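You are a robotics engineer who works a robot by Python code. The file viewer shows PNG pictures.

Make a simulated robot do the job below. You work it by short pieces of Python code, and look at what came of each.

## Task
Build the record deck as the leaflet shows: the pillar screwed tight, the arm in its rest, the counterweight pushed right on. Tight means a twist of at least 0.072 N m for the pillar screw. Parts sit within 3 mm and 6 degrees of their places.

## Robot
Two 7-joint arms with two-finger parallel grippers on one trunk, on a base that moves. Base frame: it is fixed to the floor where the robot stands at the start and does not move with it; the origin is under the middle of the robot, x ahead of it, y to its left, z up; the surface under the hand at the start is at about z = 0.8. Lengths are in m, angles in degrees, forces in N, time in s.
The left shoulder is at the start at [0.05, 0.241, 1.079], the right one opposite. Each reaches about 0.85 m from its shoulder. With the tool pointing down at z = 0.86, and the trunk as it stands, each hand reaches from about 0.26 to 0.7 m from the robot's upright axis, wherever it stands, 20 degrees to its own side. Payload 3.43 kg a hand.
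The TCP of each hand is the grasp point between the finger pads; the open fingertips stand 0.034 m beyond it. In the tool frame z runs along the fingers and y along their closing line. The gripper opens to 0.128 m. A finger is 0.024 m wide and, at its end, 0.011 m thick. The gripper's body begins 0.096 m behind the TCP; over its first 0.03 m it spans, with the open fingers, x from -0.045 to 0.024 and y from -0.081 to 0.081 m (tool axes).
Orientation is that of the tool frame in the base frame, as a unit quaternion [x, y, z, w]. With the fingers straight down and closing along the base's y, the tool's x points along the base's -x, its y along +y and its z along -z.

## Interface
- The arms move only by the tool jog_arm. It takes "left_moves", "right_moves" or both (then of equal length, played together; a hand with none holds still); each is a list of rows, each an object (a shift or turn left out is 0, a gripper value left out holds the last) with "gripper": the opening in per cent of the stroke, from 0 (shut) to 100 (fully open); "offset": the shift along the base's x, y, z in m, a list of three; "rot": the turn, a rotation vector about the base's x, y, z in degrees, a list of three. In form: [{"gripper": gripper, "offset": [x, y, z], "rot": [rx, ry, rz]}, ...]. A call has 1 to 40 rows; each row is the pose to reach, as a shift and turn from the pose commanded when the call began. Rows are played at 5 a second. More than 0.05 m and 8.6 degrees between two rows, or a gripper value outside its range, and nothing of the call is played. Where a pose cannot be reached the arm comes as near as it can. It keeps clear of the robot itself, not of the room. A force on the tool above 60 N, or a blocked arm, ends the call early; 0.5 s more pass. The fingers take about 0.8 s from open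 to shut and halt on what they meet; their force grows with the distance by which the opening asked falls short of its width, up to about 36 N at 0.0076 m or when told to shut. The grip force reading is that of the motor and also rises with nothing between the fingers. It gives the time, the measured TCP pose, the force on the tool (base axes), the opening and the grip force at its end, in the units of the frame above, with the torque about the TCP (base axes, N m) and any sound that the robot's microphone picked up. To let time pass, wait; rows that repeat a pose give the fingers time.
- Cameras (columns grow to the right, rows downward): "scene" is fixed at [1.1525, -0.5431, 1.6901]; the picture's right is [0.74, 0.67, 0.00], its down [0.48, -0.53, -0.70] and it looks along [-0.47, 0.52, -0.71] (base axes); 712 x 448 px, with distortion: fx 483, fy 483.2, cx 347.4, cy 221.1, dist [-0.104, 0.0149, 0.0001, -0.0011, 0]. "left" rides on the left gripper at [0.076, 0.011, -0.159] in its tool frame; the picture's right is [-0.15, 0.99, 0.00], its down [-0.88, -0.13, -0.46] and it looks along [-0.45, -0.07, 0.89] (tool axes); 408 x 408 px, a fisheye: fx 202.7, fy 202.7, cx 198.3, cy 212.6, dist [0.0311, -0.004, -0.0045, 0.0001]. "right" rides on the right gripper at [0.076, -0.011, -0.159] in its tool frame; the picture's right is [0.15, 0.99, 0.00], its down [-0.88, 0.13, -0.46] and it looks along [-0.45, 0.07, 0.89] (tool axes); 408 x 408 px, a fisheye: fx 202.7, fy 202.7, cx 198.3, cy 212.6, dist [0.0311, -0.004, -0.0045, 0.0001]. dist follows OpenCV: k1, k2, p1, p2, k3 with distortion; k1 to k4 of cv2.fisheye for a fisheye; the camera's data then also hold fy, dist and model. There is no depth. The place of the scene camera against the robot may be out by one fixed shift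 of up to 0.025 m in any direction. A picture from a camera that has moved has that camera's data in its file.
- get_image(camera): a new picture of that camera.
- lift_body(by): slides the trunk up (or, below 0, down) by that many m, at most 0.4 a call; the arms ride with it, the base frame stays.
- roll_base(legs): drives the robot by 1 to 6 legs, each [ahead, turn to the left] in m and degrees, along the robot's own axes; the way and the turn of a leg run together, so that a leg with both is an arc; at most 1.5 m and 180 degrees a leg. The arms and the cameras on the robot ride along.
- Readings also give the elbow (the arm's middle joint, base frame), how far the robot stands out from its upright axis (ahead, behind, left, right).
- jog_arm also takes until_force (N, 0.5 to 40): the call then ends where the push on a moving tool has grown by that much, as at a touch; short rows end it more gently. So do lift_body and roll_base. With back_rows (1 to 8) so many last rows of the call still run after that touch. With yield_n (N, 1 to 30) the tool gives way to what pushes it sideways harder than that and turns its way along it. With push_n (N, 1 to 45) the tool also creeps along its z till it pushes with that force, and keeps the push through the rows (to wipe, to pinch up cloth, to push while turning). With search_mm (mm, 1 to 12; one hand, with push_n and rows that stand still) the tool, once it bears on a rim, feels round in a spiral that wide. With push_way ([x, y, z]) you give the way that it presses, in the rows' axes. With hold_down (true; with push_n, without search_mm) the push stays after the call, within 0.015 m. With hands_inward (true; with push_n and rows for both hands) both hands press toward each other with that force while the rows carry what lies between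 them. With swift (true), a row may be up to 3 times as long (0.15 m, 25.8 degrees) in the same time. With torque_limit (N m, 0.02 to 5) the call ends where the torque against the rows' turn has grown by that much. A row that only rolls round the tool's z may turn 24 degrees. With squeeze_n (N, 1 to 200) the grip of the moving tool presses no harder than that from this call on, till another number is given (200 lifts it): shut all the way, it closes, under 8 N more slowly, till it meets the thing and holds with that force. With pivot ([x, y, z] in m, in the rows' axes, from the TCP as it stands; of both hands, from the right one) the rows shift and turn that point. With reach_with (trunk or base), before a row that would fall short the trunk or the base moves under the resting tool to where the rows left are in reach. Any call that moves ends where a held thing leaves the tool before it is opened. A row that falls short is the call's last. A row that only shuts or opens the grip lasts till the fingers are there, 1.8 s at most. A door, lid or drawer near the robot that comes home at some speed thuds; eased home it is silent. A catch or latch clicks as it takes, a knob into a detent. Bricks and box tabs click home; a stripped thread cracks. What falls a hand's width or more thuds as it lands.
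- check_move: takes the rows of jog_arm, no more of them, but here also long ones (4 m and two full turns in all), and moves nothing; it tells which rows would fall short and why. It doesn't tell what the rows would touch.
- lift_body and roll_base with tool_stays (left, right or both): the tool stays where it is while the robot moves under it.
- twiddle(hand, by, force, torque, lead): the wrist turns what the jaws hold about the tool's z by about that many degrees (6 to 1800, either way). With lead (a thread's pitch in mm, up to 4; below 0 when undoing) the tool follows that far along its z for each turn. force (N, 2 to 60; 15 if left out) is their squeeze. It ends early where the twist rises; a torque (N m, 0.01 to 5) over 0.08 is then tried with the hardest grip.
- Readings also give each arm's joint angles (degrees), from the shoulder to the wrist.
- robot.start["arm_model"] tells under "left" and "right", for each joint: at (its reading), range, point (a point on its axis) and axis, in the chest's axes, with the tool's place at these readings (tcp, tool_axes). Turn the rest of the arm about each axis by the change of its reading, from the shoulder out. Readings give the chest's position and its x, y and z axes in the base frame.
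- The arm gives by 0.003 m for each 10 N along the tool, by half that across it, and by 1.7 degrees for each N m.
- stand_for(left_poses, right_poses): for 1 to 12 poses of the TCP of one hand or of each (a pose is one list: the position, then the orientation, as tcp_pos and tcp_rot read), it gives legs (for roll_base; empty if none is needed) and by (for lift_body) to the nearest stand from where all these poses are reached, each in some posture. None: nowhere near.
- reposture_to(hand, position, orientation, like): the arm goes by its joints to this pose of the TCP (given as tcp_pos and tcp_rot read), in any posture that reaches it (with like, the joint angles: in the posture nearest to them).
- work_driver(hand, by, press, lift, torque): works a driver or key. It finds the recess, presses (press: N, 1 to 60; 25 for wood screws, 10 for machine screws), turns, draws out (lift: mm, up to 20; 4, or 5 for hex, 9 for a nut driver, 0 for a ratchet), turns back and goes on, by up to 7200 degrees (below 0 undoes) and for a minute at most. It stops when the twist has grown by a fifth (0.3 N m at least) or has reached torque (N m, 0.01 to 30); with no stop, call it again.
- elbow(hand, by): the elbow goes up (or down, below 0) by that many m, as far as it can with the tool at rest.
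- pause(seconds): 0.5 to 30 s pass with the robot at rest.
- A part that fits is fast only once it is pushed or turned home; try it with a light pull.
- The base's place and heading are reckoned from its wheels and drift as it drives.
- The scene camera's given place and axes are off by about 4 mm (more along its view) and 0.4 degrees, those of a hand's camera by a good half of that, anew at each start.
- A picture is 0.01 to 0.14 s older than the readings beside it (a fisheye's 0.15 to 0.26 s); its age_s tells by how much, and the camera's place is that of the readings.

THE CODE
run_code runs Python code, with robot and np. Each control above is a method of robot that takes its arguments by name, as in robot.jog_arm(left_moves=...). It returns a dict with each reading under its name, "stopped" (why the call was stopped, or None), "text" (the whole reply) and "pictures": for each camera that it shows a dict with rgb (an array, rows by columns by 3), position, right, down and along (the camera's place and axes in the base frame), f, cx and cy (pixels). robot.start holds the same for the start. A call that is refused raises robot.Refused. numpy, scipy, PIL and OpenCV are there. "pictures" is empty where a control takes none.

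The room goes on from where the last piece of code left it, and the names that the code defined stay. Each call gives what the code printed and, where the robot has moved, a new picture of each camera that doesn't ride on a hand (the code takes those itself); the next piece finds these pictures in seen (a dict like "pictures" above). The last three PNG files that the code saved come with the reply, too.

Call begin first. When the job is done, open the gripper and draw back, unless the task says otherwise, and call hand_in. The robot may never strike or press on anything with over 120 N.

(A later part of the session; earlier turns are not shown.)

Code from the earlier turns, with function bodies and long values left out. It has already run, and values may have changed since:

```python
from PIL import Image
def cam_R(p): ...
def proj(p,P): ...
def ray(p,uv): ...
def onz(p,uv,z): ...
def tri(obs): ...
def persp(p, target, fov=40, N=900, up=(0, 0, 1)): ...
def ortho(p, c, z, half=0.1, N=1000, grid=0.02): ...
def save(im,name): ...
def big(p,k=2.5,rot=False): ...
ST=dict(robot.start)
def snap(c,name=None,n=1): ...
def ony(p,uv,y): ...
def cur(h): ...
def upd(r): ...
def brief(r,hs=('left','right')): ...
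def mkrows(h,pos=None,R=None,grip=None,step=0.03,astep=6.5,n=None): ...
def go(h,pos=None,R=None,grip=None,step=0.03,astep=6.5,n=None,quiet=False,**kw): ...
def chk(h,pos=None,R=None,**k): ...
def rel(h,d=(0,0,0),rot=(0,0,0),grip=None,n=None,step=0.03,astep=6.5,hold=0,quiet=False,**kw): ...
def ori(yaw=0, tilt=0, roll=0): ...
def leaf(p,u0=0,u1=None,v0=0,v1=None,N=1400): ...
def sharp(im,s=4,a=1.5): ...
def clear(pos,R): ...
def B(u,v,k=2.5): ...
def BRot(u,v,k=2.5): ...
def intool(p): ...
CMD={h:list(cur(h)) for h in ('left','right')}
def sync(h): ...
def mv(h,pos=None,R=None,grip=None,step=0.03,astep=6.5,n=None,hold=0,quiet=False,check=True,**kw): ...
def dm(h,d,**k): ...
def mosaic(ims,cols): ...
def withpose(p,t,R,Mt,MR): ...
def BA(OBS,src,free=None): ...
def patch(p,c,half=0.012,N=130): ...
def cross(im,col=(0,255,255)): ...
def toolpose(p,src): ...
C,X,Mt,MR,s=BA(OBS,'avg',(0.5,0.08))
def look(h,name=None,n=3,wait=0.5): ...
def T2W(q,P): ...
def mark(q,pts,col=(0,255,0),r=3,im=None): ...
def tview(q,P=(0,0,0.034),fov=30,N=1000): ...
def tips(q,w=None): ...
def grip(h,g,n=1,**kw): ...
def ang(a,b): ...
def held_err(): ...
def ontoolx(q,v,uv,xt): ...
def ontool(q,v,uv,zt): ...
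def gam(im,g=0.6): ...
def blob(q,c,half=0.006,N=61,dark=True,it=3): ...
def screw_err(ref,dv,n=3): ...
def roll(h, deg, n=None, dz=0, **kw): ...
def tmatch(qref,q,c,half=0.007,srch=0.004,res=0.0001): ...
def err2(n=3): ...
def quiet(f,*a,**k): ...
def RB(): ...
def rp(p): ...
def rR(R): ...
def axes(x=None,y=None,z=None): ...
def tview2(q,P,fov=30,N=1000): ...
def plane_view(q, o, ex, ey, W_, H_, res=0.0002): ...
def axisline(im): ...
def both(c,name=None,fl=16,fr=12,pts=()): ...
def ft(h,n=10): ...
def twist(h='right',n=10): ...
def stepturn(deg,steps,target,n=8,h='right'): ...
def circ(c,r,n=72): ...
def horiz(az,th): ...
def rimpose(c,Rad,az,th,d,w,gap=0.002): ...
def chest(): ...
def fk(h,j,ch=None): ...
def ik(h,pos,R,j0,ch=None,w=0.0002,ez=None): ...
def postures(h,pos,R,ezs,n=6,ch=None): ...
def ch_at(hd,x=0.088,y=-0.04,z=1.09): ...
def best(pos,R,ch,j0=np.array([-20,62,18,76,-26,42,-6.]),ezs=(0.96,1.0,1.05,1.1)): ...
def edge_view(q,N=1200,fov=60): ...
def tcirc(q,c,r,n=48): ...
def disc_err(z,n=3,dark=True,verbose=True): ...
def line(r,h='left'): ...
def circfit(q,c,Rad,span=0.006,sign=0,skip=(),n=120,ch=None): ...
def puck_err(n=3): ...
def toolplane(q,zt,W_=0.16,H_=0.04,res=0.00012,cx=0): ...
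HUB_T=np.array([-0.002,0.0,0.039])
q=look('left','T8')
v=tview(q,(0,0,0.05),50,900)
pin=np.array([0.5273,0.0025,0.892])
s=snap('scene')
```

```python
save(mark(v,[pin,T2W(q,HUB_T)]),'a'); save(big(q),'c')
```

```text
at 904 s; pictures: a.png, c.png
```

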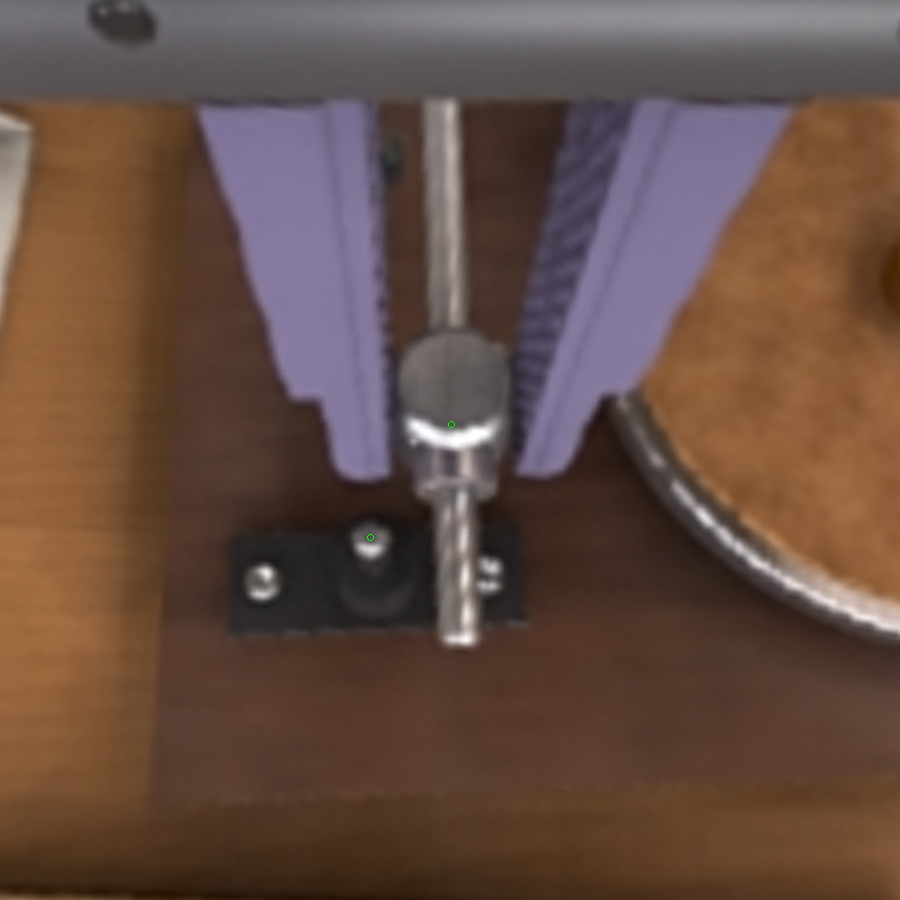

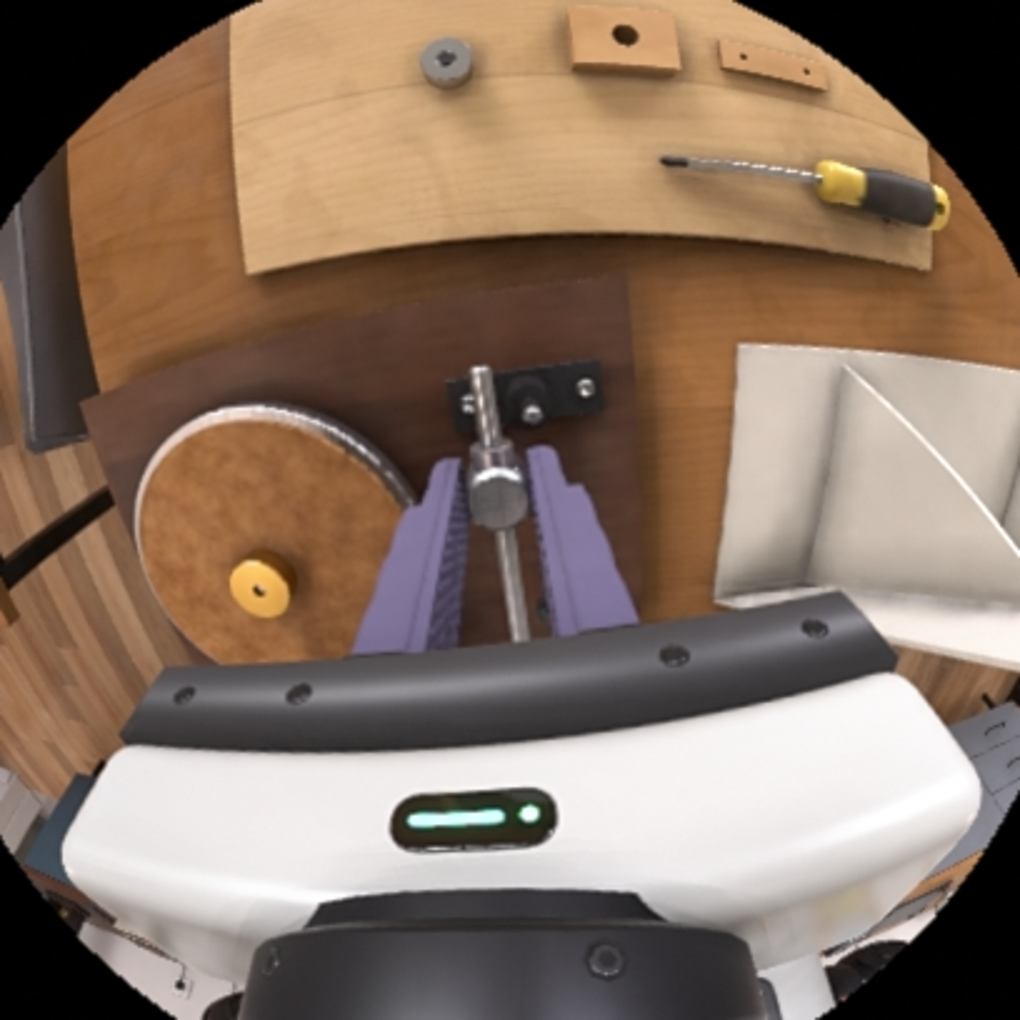

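```python
RA=ori(186.5,0)
tg=pin-RA.apply(HUB_T)*[1,1,0]; tg[2]=0.945
mv('left',tg,RA,step=0.008)
mv('left',[tg[0],tg[1],0.939],RA,step=0.003)
def servo_meas(name):
    q=look('left',name)
    sh=[]
    for c in [(0.531,-0.028,0.851),(0.524,0.032,0.851),(0.545,-0.033,0.848)]:
        d,s=tmatch(C['T8'],q,np.array(c),0.007,0.004); sh.append(np.r_[d[:2],s])
    print(np.array(sh).round(4)); 
    print('hub',T2W(q,HUB_T).round(4),'T',q['T'].round(4))
    return q,np.array(sh)
q,sh=servo_meas('T9')
v=tview(q,(0,0,0.05),50,900)
save(mark(v,[pin,T2W(q,HUB_T),(0.4228,-0.0095,0.89)]),'a')
s=snap('scene'); save(persp(s,(0.49,0.0,0.9),14,900),'b')
```

```text
t=905.2 stopped=None
 left pos [0.5288, 0.0012, 0.9451] rot [0.998, 0.056, 0.002, 0.002] F [0.5, -0.5, -1.0] T [0.05, -0.08, -0.03] w 0.0251 gf 36.0
   j [131.9, 12.2, -127.0, 95.2, -47.7, 66.5, 68.0]
  | left joints allow a turn about the tool's z of: [250.0, -120.0]
   err mm [-0.5 -1.5  0.1] deg [-0.22 -0.24 -0.08] elbow [0.3823, 0.2455, 1.286]
t=906.3 stopped=None
 left pos [0.5287, 0.0021, 0.9397] rot [0.998, 0.057, 0.003, 0.002] F [0.5, 0.1, -0.8] T [-0.01, -0.06, -0.02] w 0.0251 gf 36.1
   j [131.5, 12.1, -127.4, 95.7, -48.2, 65.6, 68.5]
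  | left joints allow a turn about the tool's z of: [250.0, -120.0]
   err mm [-0.6 -0.6  0.7] deg [-0.21 -0.36  0.04] elbow [0.3845, 0.2439, 1.2847]
[[-0.0006 -0.0011  0.8279]
 [-0.0005  0.0039  0.4183]
 [-0.0006 -0.0007  0.9818]]
hub [0.5278 0.0022 0.9004] T [0.5296 0.0026 0.9394]
at 907 s; pictures: scene, a.png, b.png
```

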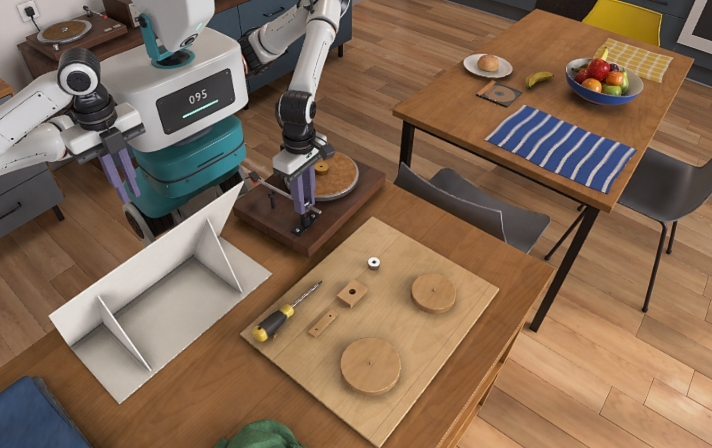

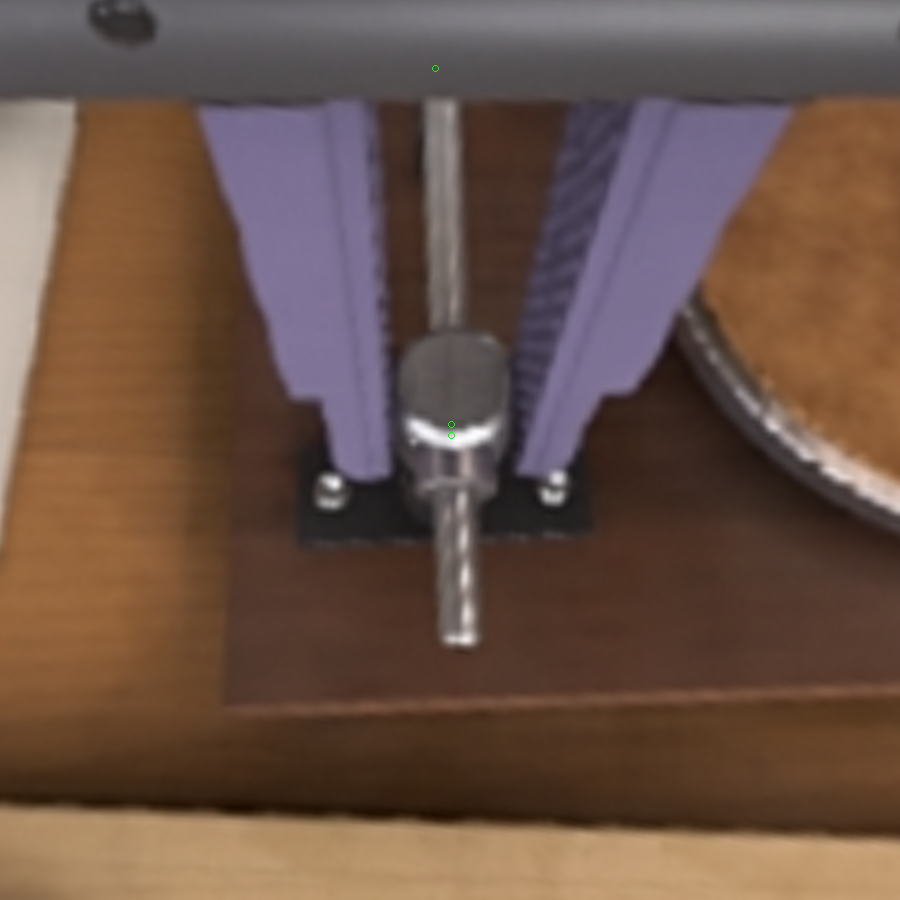

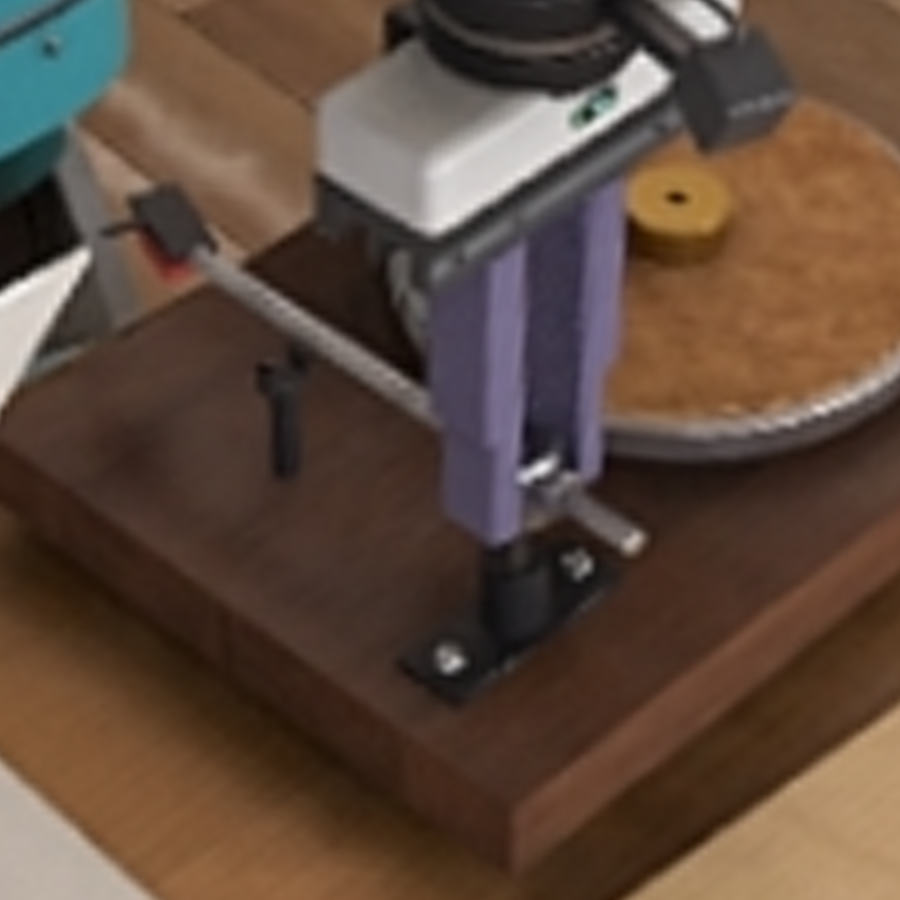

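```python
v=persp(q,(0.44,-0.008,0.87),16,800,up=-q['TR'].apply([0,0,1])+q['TR'].apply([-1,0,0]))
im=mark(v,[(0.4222,-0.0104,z) for z in (0.844,0.855,0.865,0.875)],r=6)
q8=C['T8']; v8=persp(q8,(0.43,-0.008,0.86),16,800,up=-q8['TR'].apply([0,0,1])+q8['TR'].apply([-1,0,0]))
im8=mark(v8,[(0.4228,-0.0095,z) for z in (0.844,0.855,0.865,0.875)],r=6)
save(mosaic([im,im8],2),'a')
print(CMD['right'][0],CMD['right'][1].as_quat())
```

```text
[ 0.3807 -0.3177  1.0994] [0.014  0.9999 0.003  0.    ]
at 907 s; pictures: a.png
```

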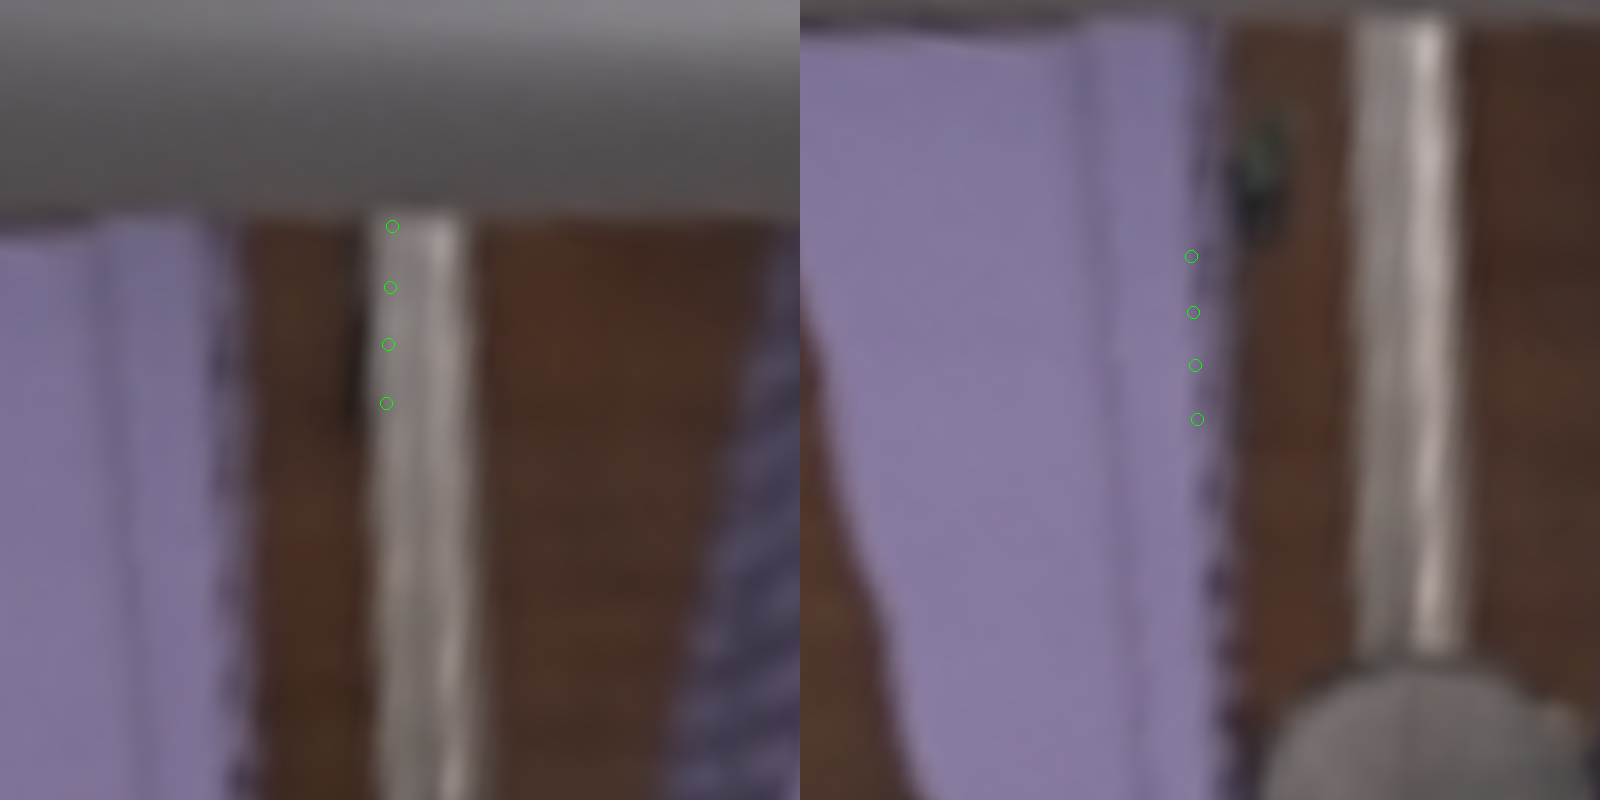

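```python
dm('left',(-0.001,-0.0005,-0.004),step=0.002)
q,sh=servo_meas('T10')
off=pin[:2]+sh[[0,2],:2].mean(0)-T2W(q,HUB_T)[:2]; print('off',off)
p=CMD['left'][0].copy(); p[:2]+=np.clip(off,-0.001,0.001)*0.7
mv('left',p,n=1,quiet=True)
r=mv('left',[p[0],p[1],0.922],step=0.001,until_force=3)
print(r['text'][:400])
q,sh=servo_meas('T11')
v=tview(q,(0,0,0.05),50,900)
save(mark(v,[pin,T2W(q,HUB_T)]),'a')
s=snap('scene'); save(persp(s,(0.49,0.0,0.9),14,900),'b')
```

```text
t=907.7 stopped=None
 left pos [0.5287, 0.0016, 0.9369] rot [0.998, 0.056, 0.003, 0.002] F [-0.5, 0.0, -0.7] T [-0.01, -0.03, 0.0] w 0.0251 gf 35.5
   j [131.1, 11.9, -127.5, 95.8, -48.5, 65.1, 68.7]
  | left joints allow a turn about the tool's z of: [250.0, -120.0]
   err mm [ 0.4 -0.6  1.9] deg [-0.21 -0.36 -0.08] elbow [0.3872, 0.242, 1.2827]
[[-0.0003 -0.0017  0.6035]
 [-0.001   0.0039  0.4789]
 [-0.0009 -0.0009  0.9851]]
hub [0.527  0.001  0.8971] T [0.5288 0.0015 0.9361]
off [-0.0003  0.0002]
t=911.6 stopped=None
 left pos [0.5275, 0.0023, 0.923] rot [0.998, 0.056, 0.003, 0.002] F [0.3, 0.4, -0.4] T [0.02, -0.05, 0.04] w 0.0251 gf 35.6
   j [130.2, 11.7, -128.3, 96.7, -49.5, 63.4, 69.4]
  | left joints allow a turn about the tool's z of: [250.0, -120.0]
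   err mm [-0.6 -0.   1. ] deg [-0.21 -0.36 -0.08] elbow [0.3878, 0.2403, 1.2828]
time_s: 911.6
left_tcp_pos: [0.5275, 0.0023, 0.923]
left_tcp_rot: [0.998, 0.056, 0.003, 0.002]
left_force: [0.3, 0.4, -0.4]
left_torque: [0.02, -0.05, 0.04]
left_grip_width: 0.0251
left_gripper_force: 35.6
left_joint angles: [130.2, 11.7, -128.3, 96.7, -49.5, 63.4, 69.4]
left_elbow: [0.3878, 0.2403, 1.2828]
right_tcp_pos: [0.3806, -0.3165, 1.0999]
right_tcp_rot: [0.014, 1.0, 0.003, 0.0]
right_forc
[[-0.001  -0.0002  0.7156]
 [-0.0011  0.002   0.4933]
 [-0.0009  0.0001  0.9824]]
hub [0.5258 0.0025 0.8839] T [0.5276 0.0029 0.9229]
at 912 s; pictures: scene, a.png, b.png
```

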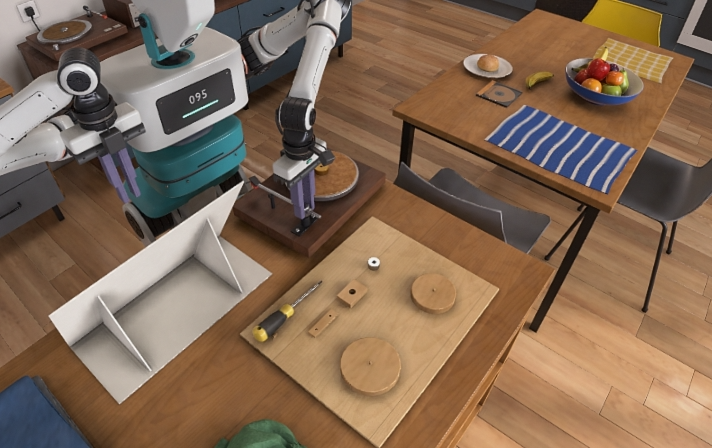

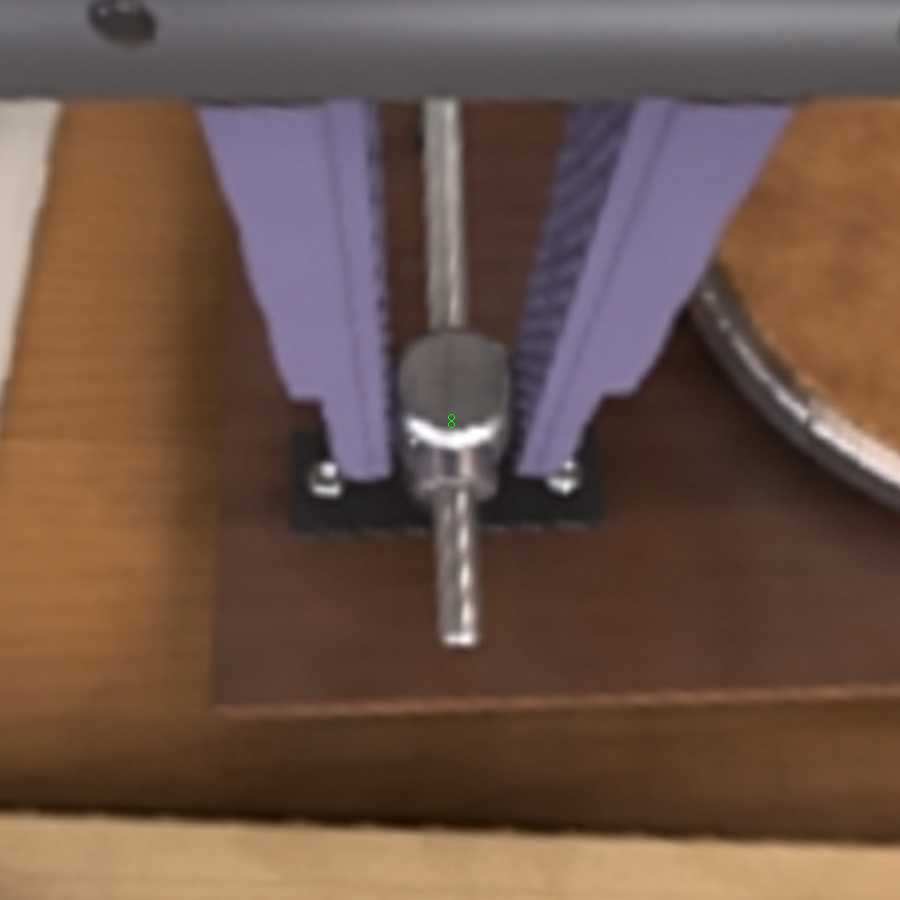

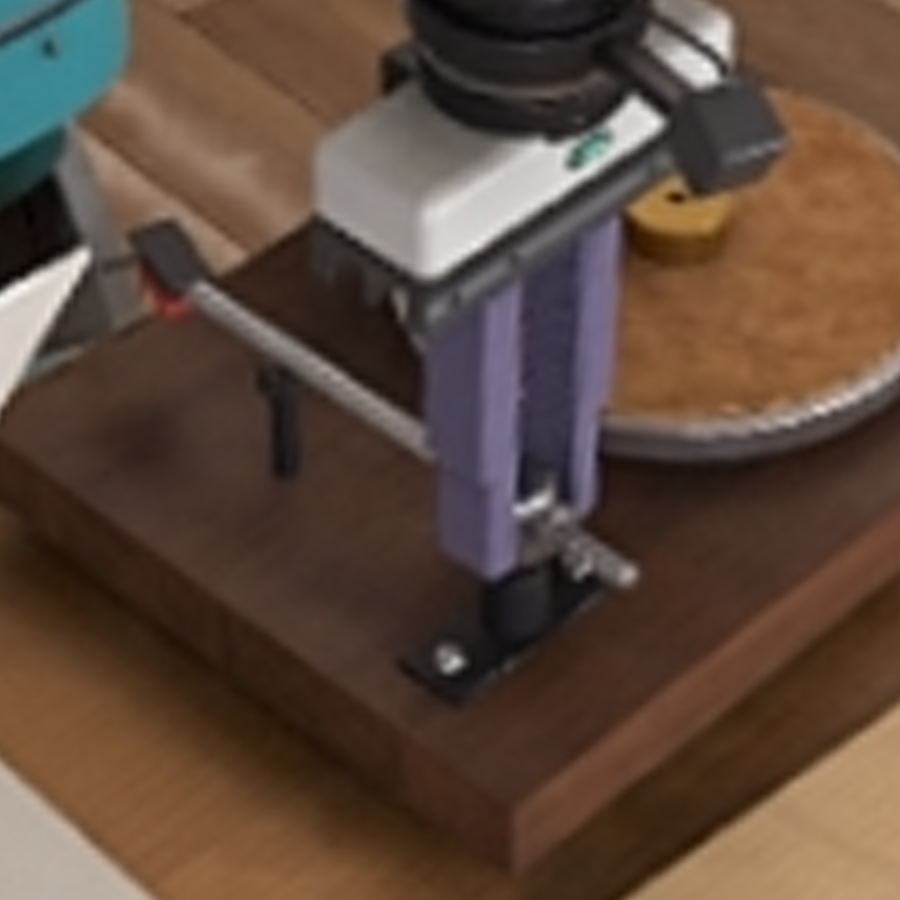

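```python
F0,T0,_=ft('left',4); print(F0.round(2),T0.round(3))
for z in (0.919,0.916,0.914):
    p=CMD['left'][0].copy(); p[2]=z
    r=mv('left',p,step=0.001,until_force=3,quiet=True)
    F,T,_=ft('left',4); print(z,ST['left_tcp_pos'],(F-F0).round(2),(T-T0).round(3),r['stopped'])
    if r['stopped'] or (F-F0)[2]>2: break
q,sh=servo_meas('T12')
v=tview(q,(0,0,0.05),50,900)
save(mark(v,[pin,T2W(q,HUB_T)]),'a')
s=snap('scene'); save(persp(s,(0.49,0.0,0.9),14,900),'b')
```

```text
[-0.08 -0.12 -0.88] [ 0.02 -0.08  0.01]
0.919 [0.5286, 0.0024, 0.9202] [ 0.    0.35 -0.02] [ 0.     0.02  -0.003] None
0.916 [0.5285, 0.0022, 0.9161] [ 0.23 -0.12  0.35] [-0.01   0.012  0.003] None
t=922.0 stopped=stopped in row 3 (left hand): the force on the tool changed by as much as was asked; the commanded pose now lies on the row's line, as far along as the tool got
 left pos [0.5275, 0.0021, 0.9154] rot [0.998, 0.056, 0.002, 0.003] F [1.5, 0.7, -1.1] T [0.0, 0.04, 0.03] w 0.0251 gf 36.2
   j [129.4, 11.5, -128.7, 96.9, -50.1, 62.5, 69.7]
  | left joints allow a turn about the tool's z of: [250.0, -120.0]
  | stopped in row 3 (left hand): the force on the tool changed by as much as was asked; the commanded pose now lies on the row's line, as far along as the tool got
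   err mm [0. 0. 0.] deg [0. 0. 0.] elbow [0.3922, 0.2412, 1.2747]
0.914 [0.5275, 0.0021, 0.9156] [0.32 0.28 0.43] [ 0.     0.073 -0.008] stopped in row 3 (left hand): the force on the tool changed by as much as was asked; the commanded pose now lies on the row's line, as far along as the tool got
[[-0.001  -0.0007  0.6707]
 [-0.0009 -0.      0.573 ]
 [-0.0004 -0.      0.9846]]
hub [0.5262 0.0022 0.876 ] T [0.528  0.0027 0.9151]
at 925 s; pictures: scene, a.png, b.png
```

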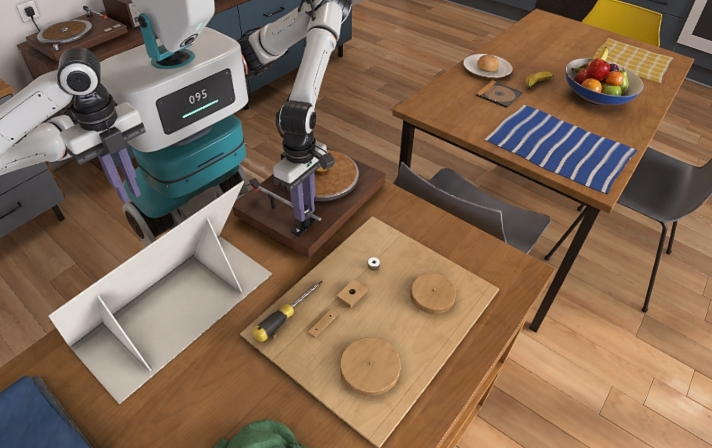

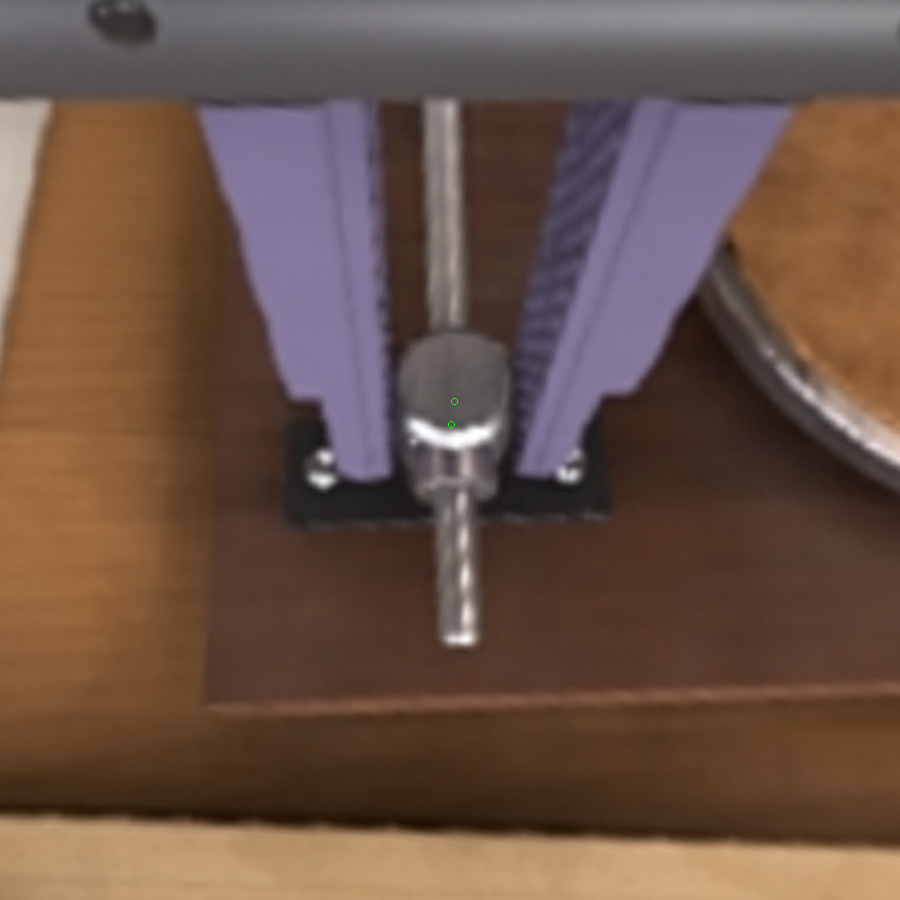

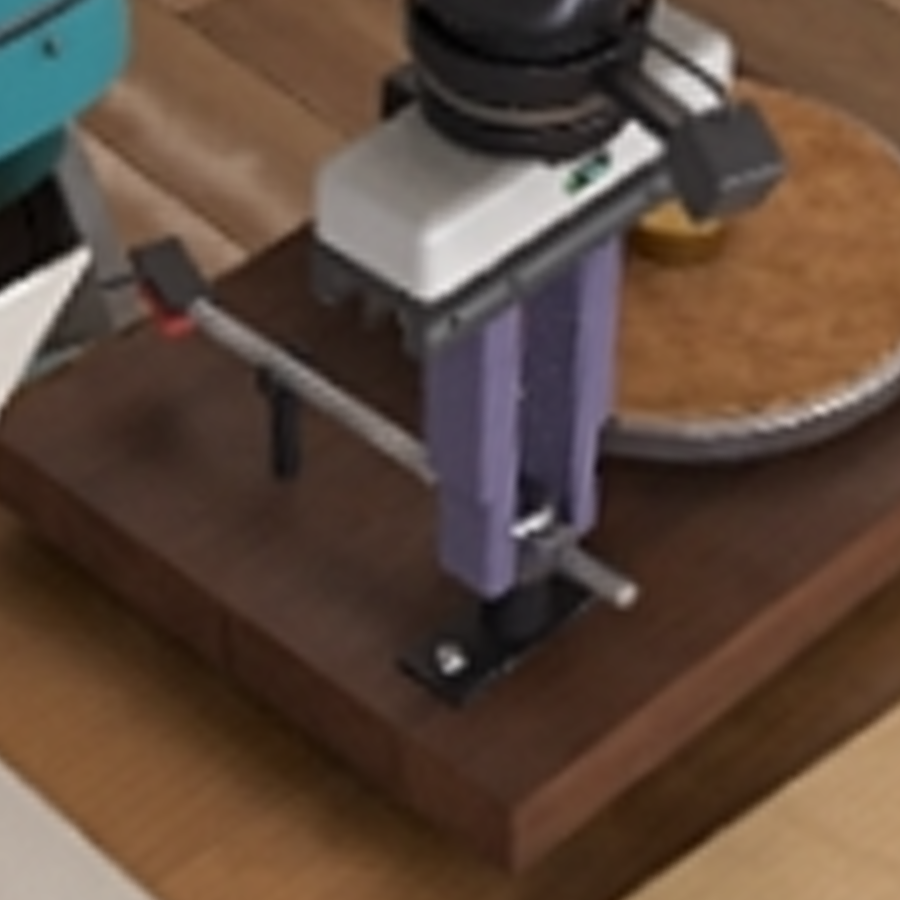

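```python
print(ST['right_joint angles'], CMD['right'])
for p,R in [([0.36,-0.20,1.10],ori(0,0)),([0.36,-0.08,1.08],ori(0,0)),([0.36,-0.03,1.02],ori(5,10))]:
    print(chk('right',p,R))
```

```text
[131.8, 62.2, -87.0, 117.4, -51.4, 114.3, -115.6] [array([ 0.3807, -0.3177,  1.0994]), Rotation.from_matrix(array([[-0.9996,  0.028 ,  0.0001],
                            [ 0.028 ,  0.9996,  0.006 ],
                            [ 0.0001,  0.006 , -1.    ]]))]
every row is in reach
{'stopped': None, 'text': 'every row is in reach', 'every row is in reach': '', 'pictures': {}}
every row is in reach
{'stopped': None, 'text': 'every row is in reach', 'every row is in reach': '', 'pictures': {}}
right hand would fall short: row 10 (row 10: the arm would meet the robot's body; short by 0.017 m and 1.0 degrees; no clear posture reaches the last pose from here; it does with the base -0.1 m ahead and 0.0 to the left; it does with the tool turned by [-11.0, 10.0, -2.0] degrees about the base axes; with reach_with the robot looks for a place from which the rows are in reach)
{'stopped': None, 'text': "right hand would fall short: row 10 (row 10: the arm would meet the robot's body; short by 0.017 m and 1.0 degrees; no clear posture reaches the last pose from here; it does with the base -0.1 m ahead and 0.0 to the left; it does with the tool turned by [-11.0, 10.0, -2.0] degrees about the base axes; with reach_with the robot looks for a place from which the rows are in reach)", 'right hand would fall short': "row 10 (row 10: the arm would meet the robot's body; short by 0.017 m and 1.0 degrees; no clear posture reaches the last pose from here; it does with the base -0.1 m ahead and 0.0 to the left; it does with the tool turned by [-11.0, 10.0, -2.0] degrees about the base axes; with reach_with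 the robot looks for a place from which the rows are in reach)", 'pictures': {}}
at 925 s; pictures: scene
```

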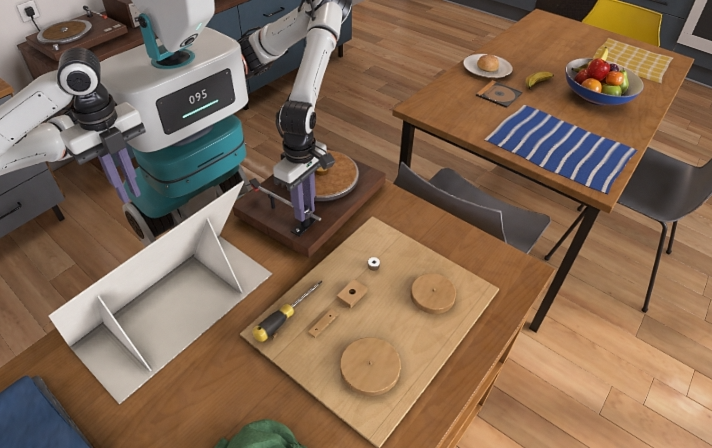

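```python
grip('left',26,n=2)
q=look('left','T13')
grip('left',40,n=2)
dm('left',(0,0,0.03),step=0.008)
dm('left',(-0.03,-0.003,0.03),step=0.015)
q2=look('left','T14')
v=tview(q,(0,0,0.05),50,900)
v2=persp(q2,(0.49,0.0,0.89),50,900,up=(-1,0,0))
save(mosaic([v['rgb'],v2['rgb']],2),'a')
s=snap('scene'); save(persp(s,(0.49,0.0,0.9),14,900),'b')
```

```text
t=925.4 stopped=None
 left pos [0.5275, 0.002, 0.9156] rot [0.998, 0.056, 0.003, 0.003] F [0.0, -0.3, -0.4] T [0.0, -0.02, 0.01] w 0.0331 gf 0.0
   j [129.4, 11.5, -128.7, 96.9, -50.1, 62.5, 69.7]
  | left joints allow a turn about the tool's z of: [250.0, -120.0]
t=926.6 stopped=None
 left pos [0.5275, 0.0021, 0.9155] rot [0.998, 0.056, 0.003, 0.003] F [0.1, 0.1, 0.7] T [-0.01, -0.01, 0.02] w 0.0512 gf 0.1
   j [129.4, 11.5, -128.7, 96.9, -50.1, 62.5, 69.7]
  | left joints allow a turn about the tool's z of: [250.0, -120.0]
t=927.9 stopped=None
 left pos [0.5274, 0.0022, 0.9461] rot [0.998, 0.055, 0.003, 0.004] F [-0.4, -0.8, 0.5] T [-0.01, 0.0, 0.03] w 0.0512 gf 0.1
   j [131.9, 12.6, -126.6, 95.7, -48.1, 66.6, 68.5]
  | left joints allow a turn about the tool's z of: [250.0, -120.0]
   err mm [-0.1  0.1  0.7] deg [-0.11 -0.12 -0.11] elbow [0.3811, 0.2477, 1.2881]
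t=928.8 stopped=None
 left pos [0.4971, -0.0003, 0.9766] rot [0.998, 0.056, 0.003, 0.003] F [0.5, 0.3, 0.7] T [0.02, -0.02, 0.01] w 0.0512 gf 0.1
   j [136.8, 14.1, -123.9, 100.3, -45.7, 68.7, 71.5]
  | left joints allow a turn about the tool's z of: [260.0, -120.0]
   err mm [-0.4  0.6  1.2] deg [ 0.01 -0.11  0.  ] elbow [0.3636, 0.2546, 1.3051]
at 929 s; pictures: scene, a.png, b.png
```

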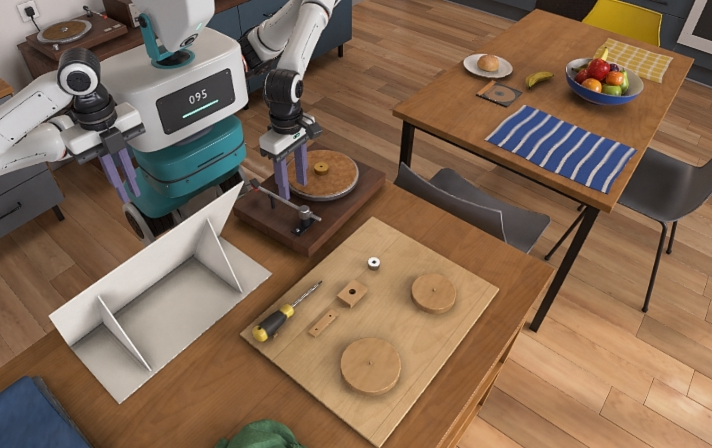

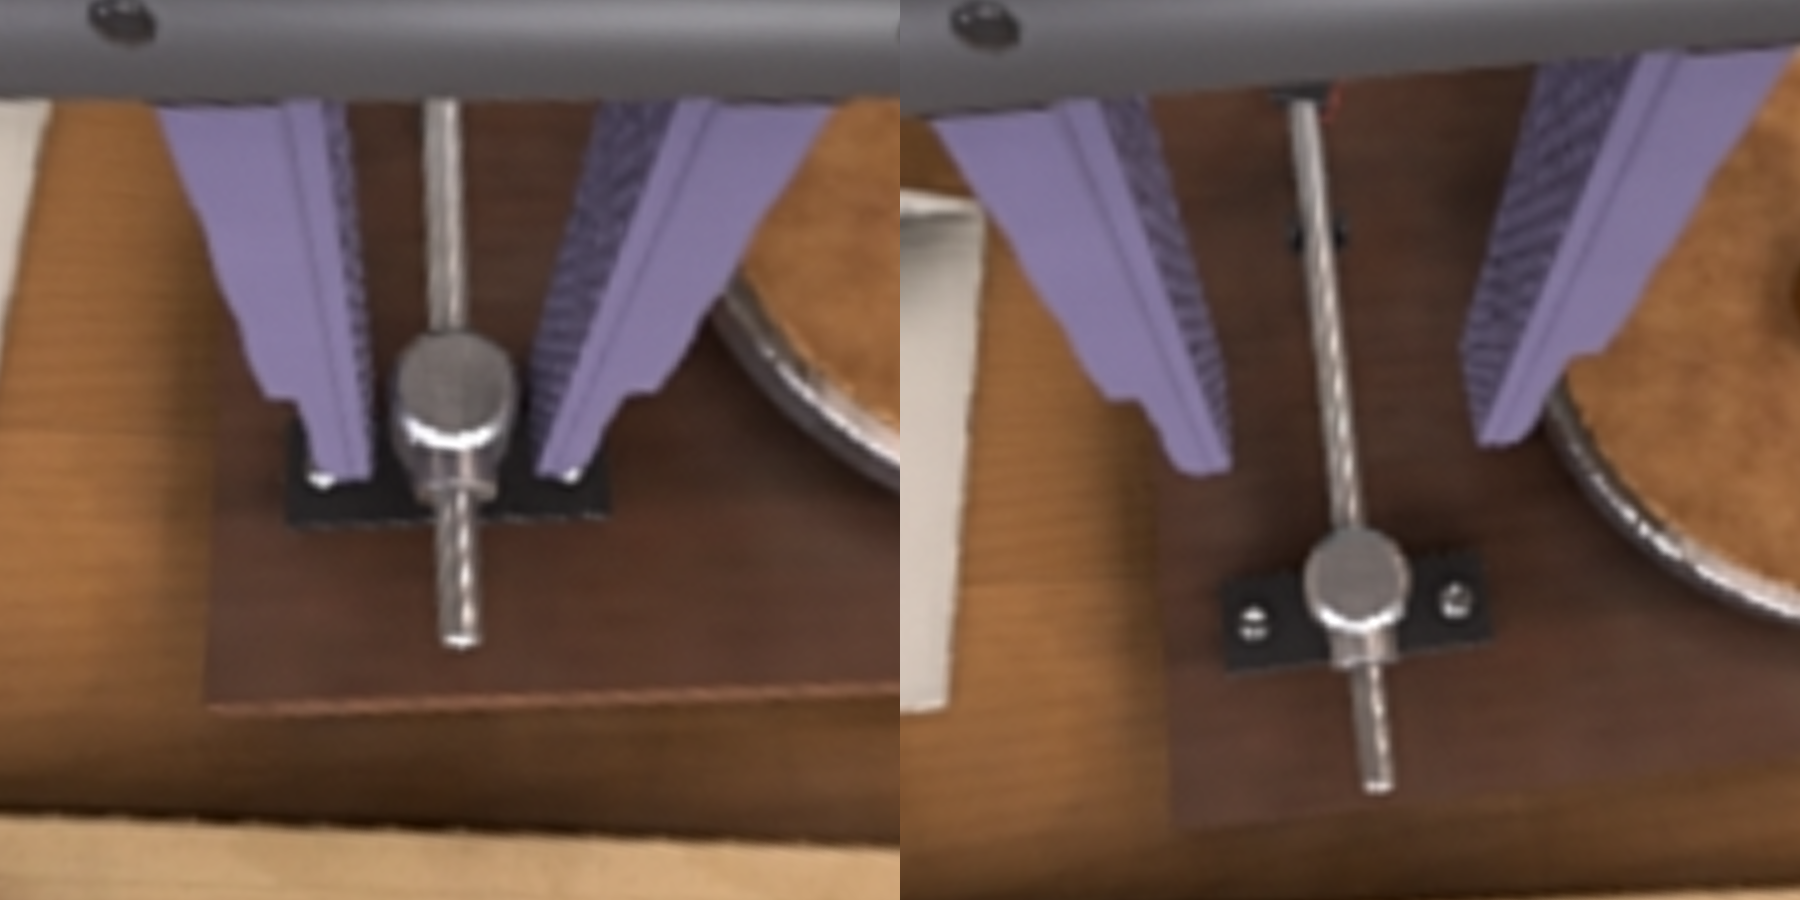

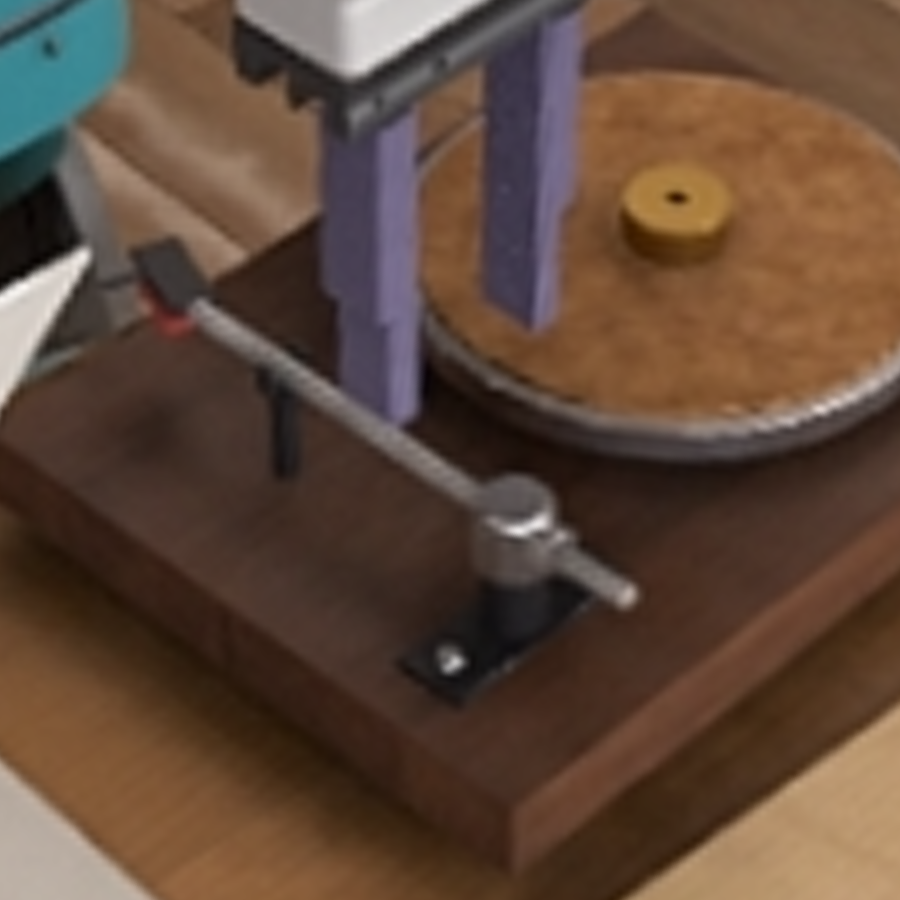

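```python
print([ (j['at'],j['range']) for j in robot.start['arm_model']['left']['joints']] if 'joints' in robot.start['arm_model']['left'] else robot.start['arm_model']['left'].keys())
for t in (30,38,45,55):
    R=ori(186.5,t); p=np.array([0.575,0.008,0.89])-R.apply([0,0,0.028])
    print(t,robot.check_move(left_moves=[{'offset':(p-CMD['left'][0]).tolist(),'rot':(R*CMD['left'][1].inv()).as_rotvec(degrees=True).tolist()}])['text'])
for az in (0,-30,-50,-70):
  for t in (45,60):
    R=ori(180+az,-t); p=np.array([0.715,0.039,0.815])-R.apply([0,0,0.028])
    print(az,t,robot.check_move(left_moves=[{'offset':(p-CMD['left'][0]).tolist(),'rot':(R*CMD['left'][1].inv()).as_rotvec(degrees=True).tolist()}])['text'])
```

```text
dict_keys(['at', 'range', 'point', 'axis', 'slides', 'tcp', 'tool_axes'])
30 every row is in reach
38 left hand would fall short: row 1 (row 1: joint 6 at its end (1 is at the shoulder); short by 0.006 m and 2.0 degrees; no clear posture reaches the last pose from here; it does with the base 0.1 m ahead and 0.0 to the left; it does with the tool turned by [-7.0, -12.0, 6.0] degrees about the base axes; with reach_with the robot looks for a place from which the rows are in reach)
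45 left hand would fall short: row 1 (row 1: joint 6 at its end (1 is at the shoulder); short by 0.018 m and 7.0 degrees; no clear posture reaches the last pose from here; it does with the base 0.1 m ahead and 0.0 to the left; it does with the tool turned by [3.0, -30.0, 0.0] degrees about the base axes; with reach_with the robot looks for a place from which the rows are in reach)
55 left hand would fall short: row 1 (row 1: joint 6 at its end (1 is at the shoulder); short by 0.034 m and 15.0 degrees; no clear posture reaches the last pose from here; it does with the base 0.2 m ahead and 0.0 to the left; with reach_with the robot looks for a place from which the rows are in reach)
0 45 every row is in reach
0 60 every row is in reach
-30 45 every row is in reach
-30 60 every row is in reach
-50 45 every row is in reach
-50 60 every row is in reach
-70 45 every row is in reach
-70 60 every row is in reach
at 929 s; pictures: scene
```

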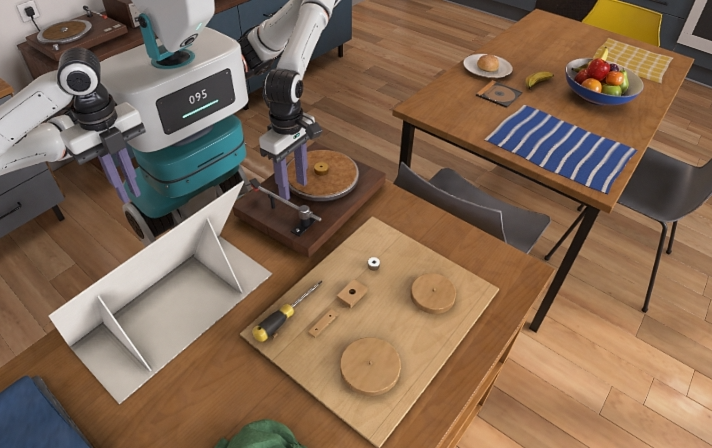

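```python
j0=np.array(ST['left_joint angles'])
for cz in (1.09,1.16,1.24):
  for t in (30,35,40):
    R=ori(186.5,t); out=[]
    for x in (0.60,0.555):
        p=np.array([x,0.008,0.89])-R.apply([0,0,0.028])
        j,e=ik('left',p,R,j0,ch_at(-1.5,z=cz)); out.append((j.round(0).tolist(),round(e,4)))
    print(cz,t,out)
for cz in (1.09,1.16,1.24):
  for az in (-50,-70,-85):
    R=ori(180+az,-57); p=np.array([0.715,0.039,0.815])-R.apply([0,0,0.028])
    j,e=ik('left',p,R,j0,ch_at(-1.5,z=cz)); P=fk('left',j,ch_at(-1.5,z=cz))[2]; print(cz,az,j.round(0),round(e,4),P[3].round(3),P[5].round(3))
```

```text
1.09 30 [([97.0, -13.0, -147.0, 9.0, -17.0, 115.0, 29.0], np.float64(0.0103)), ([106.0, 4.0, -123.0, 50.0, -35.0, 100.0, 45.0], np.float64(0.0))]
1.09 35 [([97.0, -12.0, -147.0, 10.0, -15.0, 115.0, 29.0], np.float64(0.0883)), ([102.0, 1.0, -121.0, 39.0, -35.0, 107.0, 42.0], np.float64(0.0))]
1.09 40 [([96.0, -11.0, -147.0, 10.0, -14.0, 115.0, 29.0], np.float64(0.1656)), ([99.0, -7.0, -134.0, 25.0, -23.0, 115.0, 35.0], np.float64(0.0))]
1.16 30 [([88.0, -12.0, -125.0, 8.0, -42.0, 110.0, 28.0], np.float64(0.0125)), ([100.0, 3.0, -127.0, 49.0, -36.0, 93.0, 42.0], np.float64(0.0))]
1.16 35 [([88.0, -11.0, -124.0, 8.0, -41.0, 110.0, 28.0], np.float64(0.0924)), ([96.0, -1.0, -126.0, 38.0, -35.0, 101.0, 39.0], np.float64(0.0))]
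1.16 40 [([87.0, -10.0, -121.0, 8.0, -42.0, 111.0, 28.0], np.float64(0.1718)), ([89.0, -7.0, -124.0, 19.0, -37.0, 113.0, 34.0], np.float64(0.0))]
1.24 30 [([80.0, -12.0, -114.0, 8.0, -56.0, 102.0, 27.0], np.float64(0.0542)), ([89.0, 2.0, -122.0, 43.0, -46.0, 90.0, 41.0], np.float64(0.0))]
1.24 35 [([80.0, -11.0, -113.0, 8.0, -56.0, 102.0, 27.0], np.float64(0.1359)), ([84.0, -4.0, -121.0, 27.0, -45.0, 100.0, 35.0], np.float64(0.0))]
1.24 40 [([80.0, -10.0, -122.0, 8.0, -45.0, 102.0, 26.0], np.float64(0.2174)), ([78.0, -11.0, -115.0, 8.0, -51.0, 109.0, 28.0], np.float64(0.0455))]
1.09 -50 [  94.   44. -120.   93.  -83.    6.   -6.] 0.0 [0.384 0.398 1.096] [0.573 0.209 0.959]
1.09 -70 [  84.   42. -105.   73.  -28.   35.  -77.] 0.0 [0.392 0.385 1.06 ] [0.639 0.247 0.959]
1.09 -85 [  83.   31. -105.   50.  -21.   60.  -93.] 0.0 [0.42  0.337 1.05 ] [0.696 0.26  0.959]
1.16 -50 [  91.   37. -132.   86.  -94.   -8.    8.] 0.0 [0.406 0.367 1.153] [0.573 0.209 0.959]
1.16 -70 [  74.   38. -101.   65.  -26.   35.  -87.] 0.0 [0.394 0.368 1.084] [0.639 0.247 0.959]
1.16 -85 [  72.   26.  -98.   38.  -24.   63. -100.] 0.0 [0.421 0.309 1.071] [0.696 0.26  0.959]
1.24 -50 [  83.   28. -140.   74.  -93.  -20.   11.] 0.0 [0.425 0.325 1.193] [0.573 0.209 0.959]
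1.24 -70 [  81.   20. -147.   49. -137.  -43.   52.] 0.0 [0.435 0.289 1.175] [0.639 0.247 0.959]
1.24 -85 [  62.   10.  -83.    8.  -34.   71. -111.] 0.0425 [0.42  0.229 1.099] [0.686 0.257 0.963]
at 929 s; pictures: none, as the robot has not moved
```

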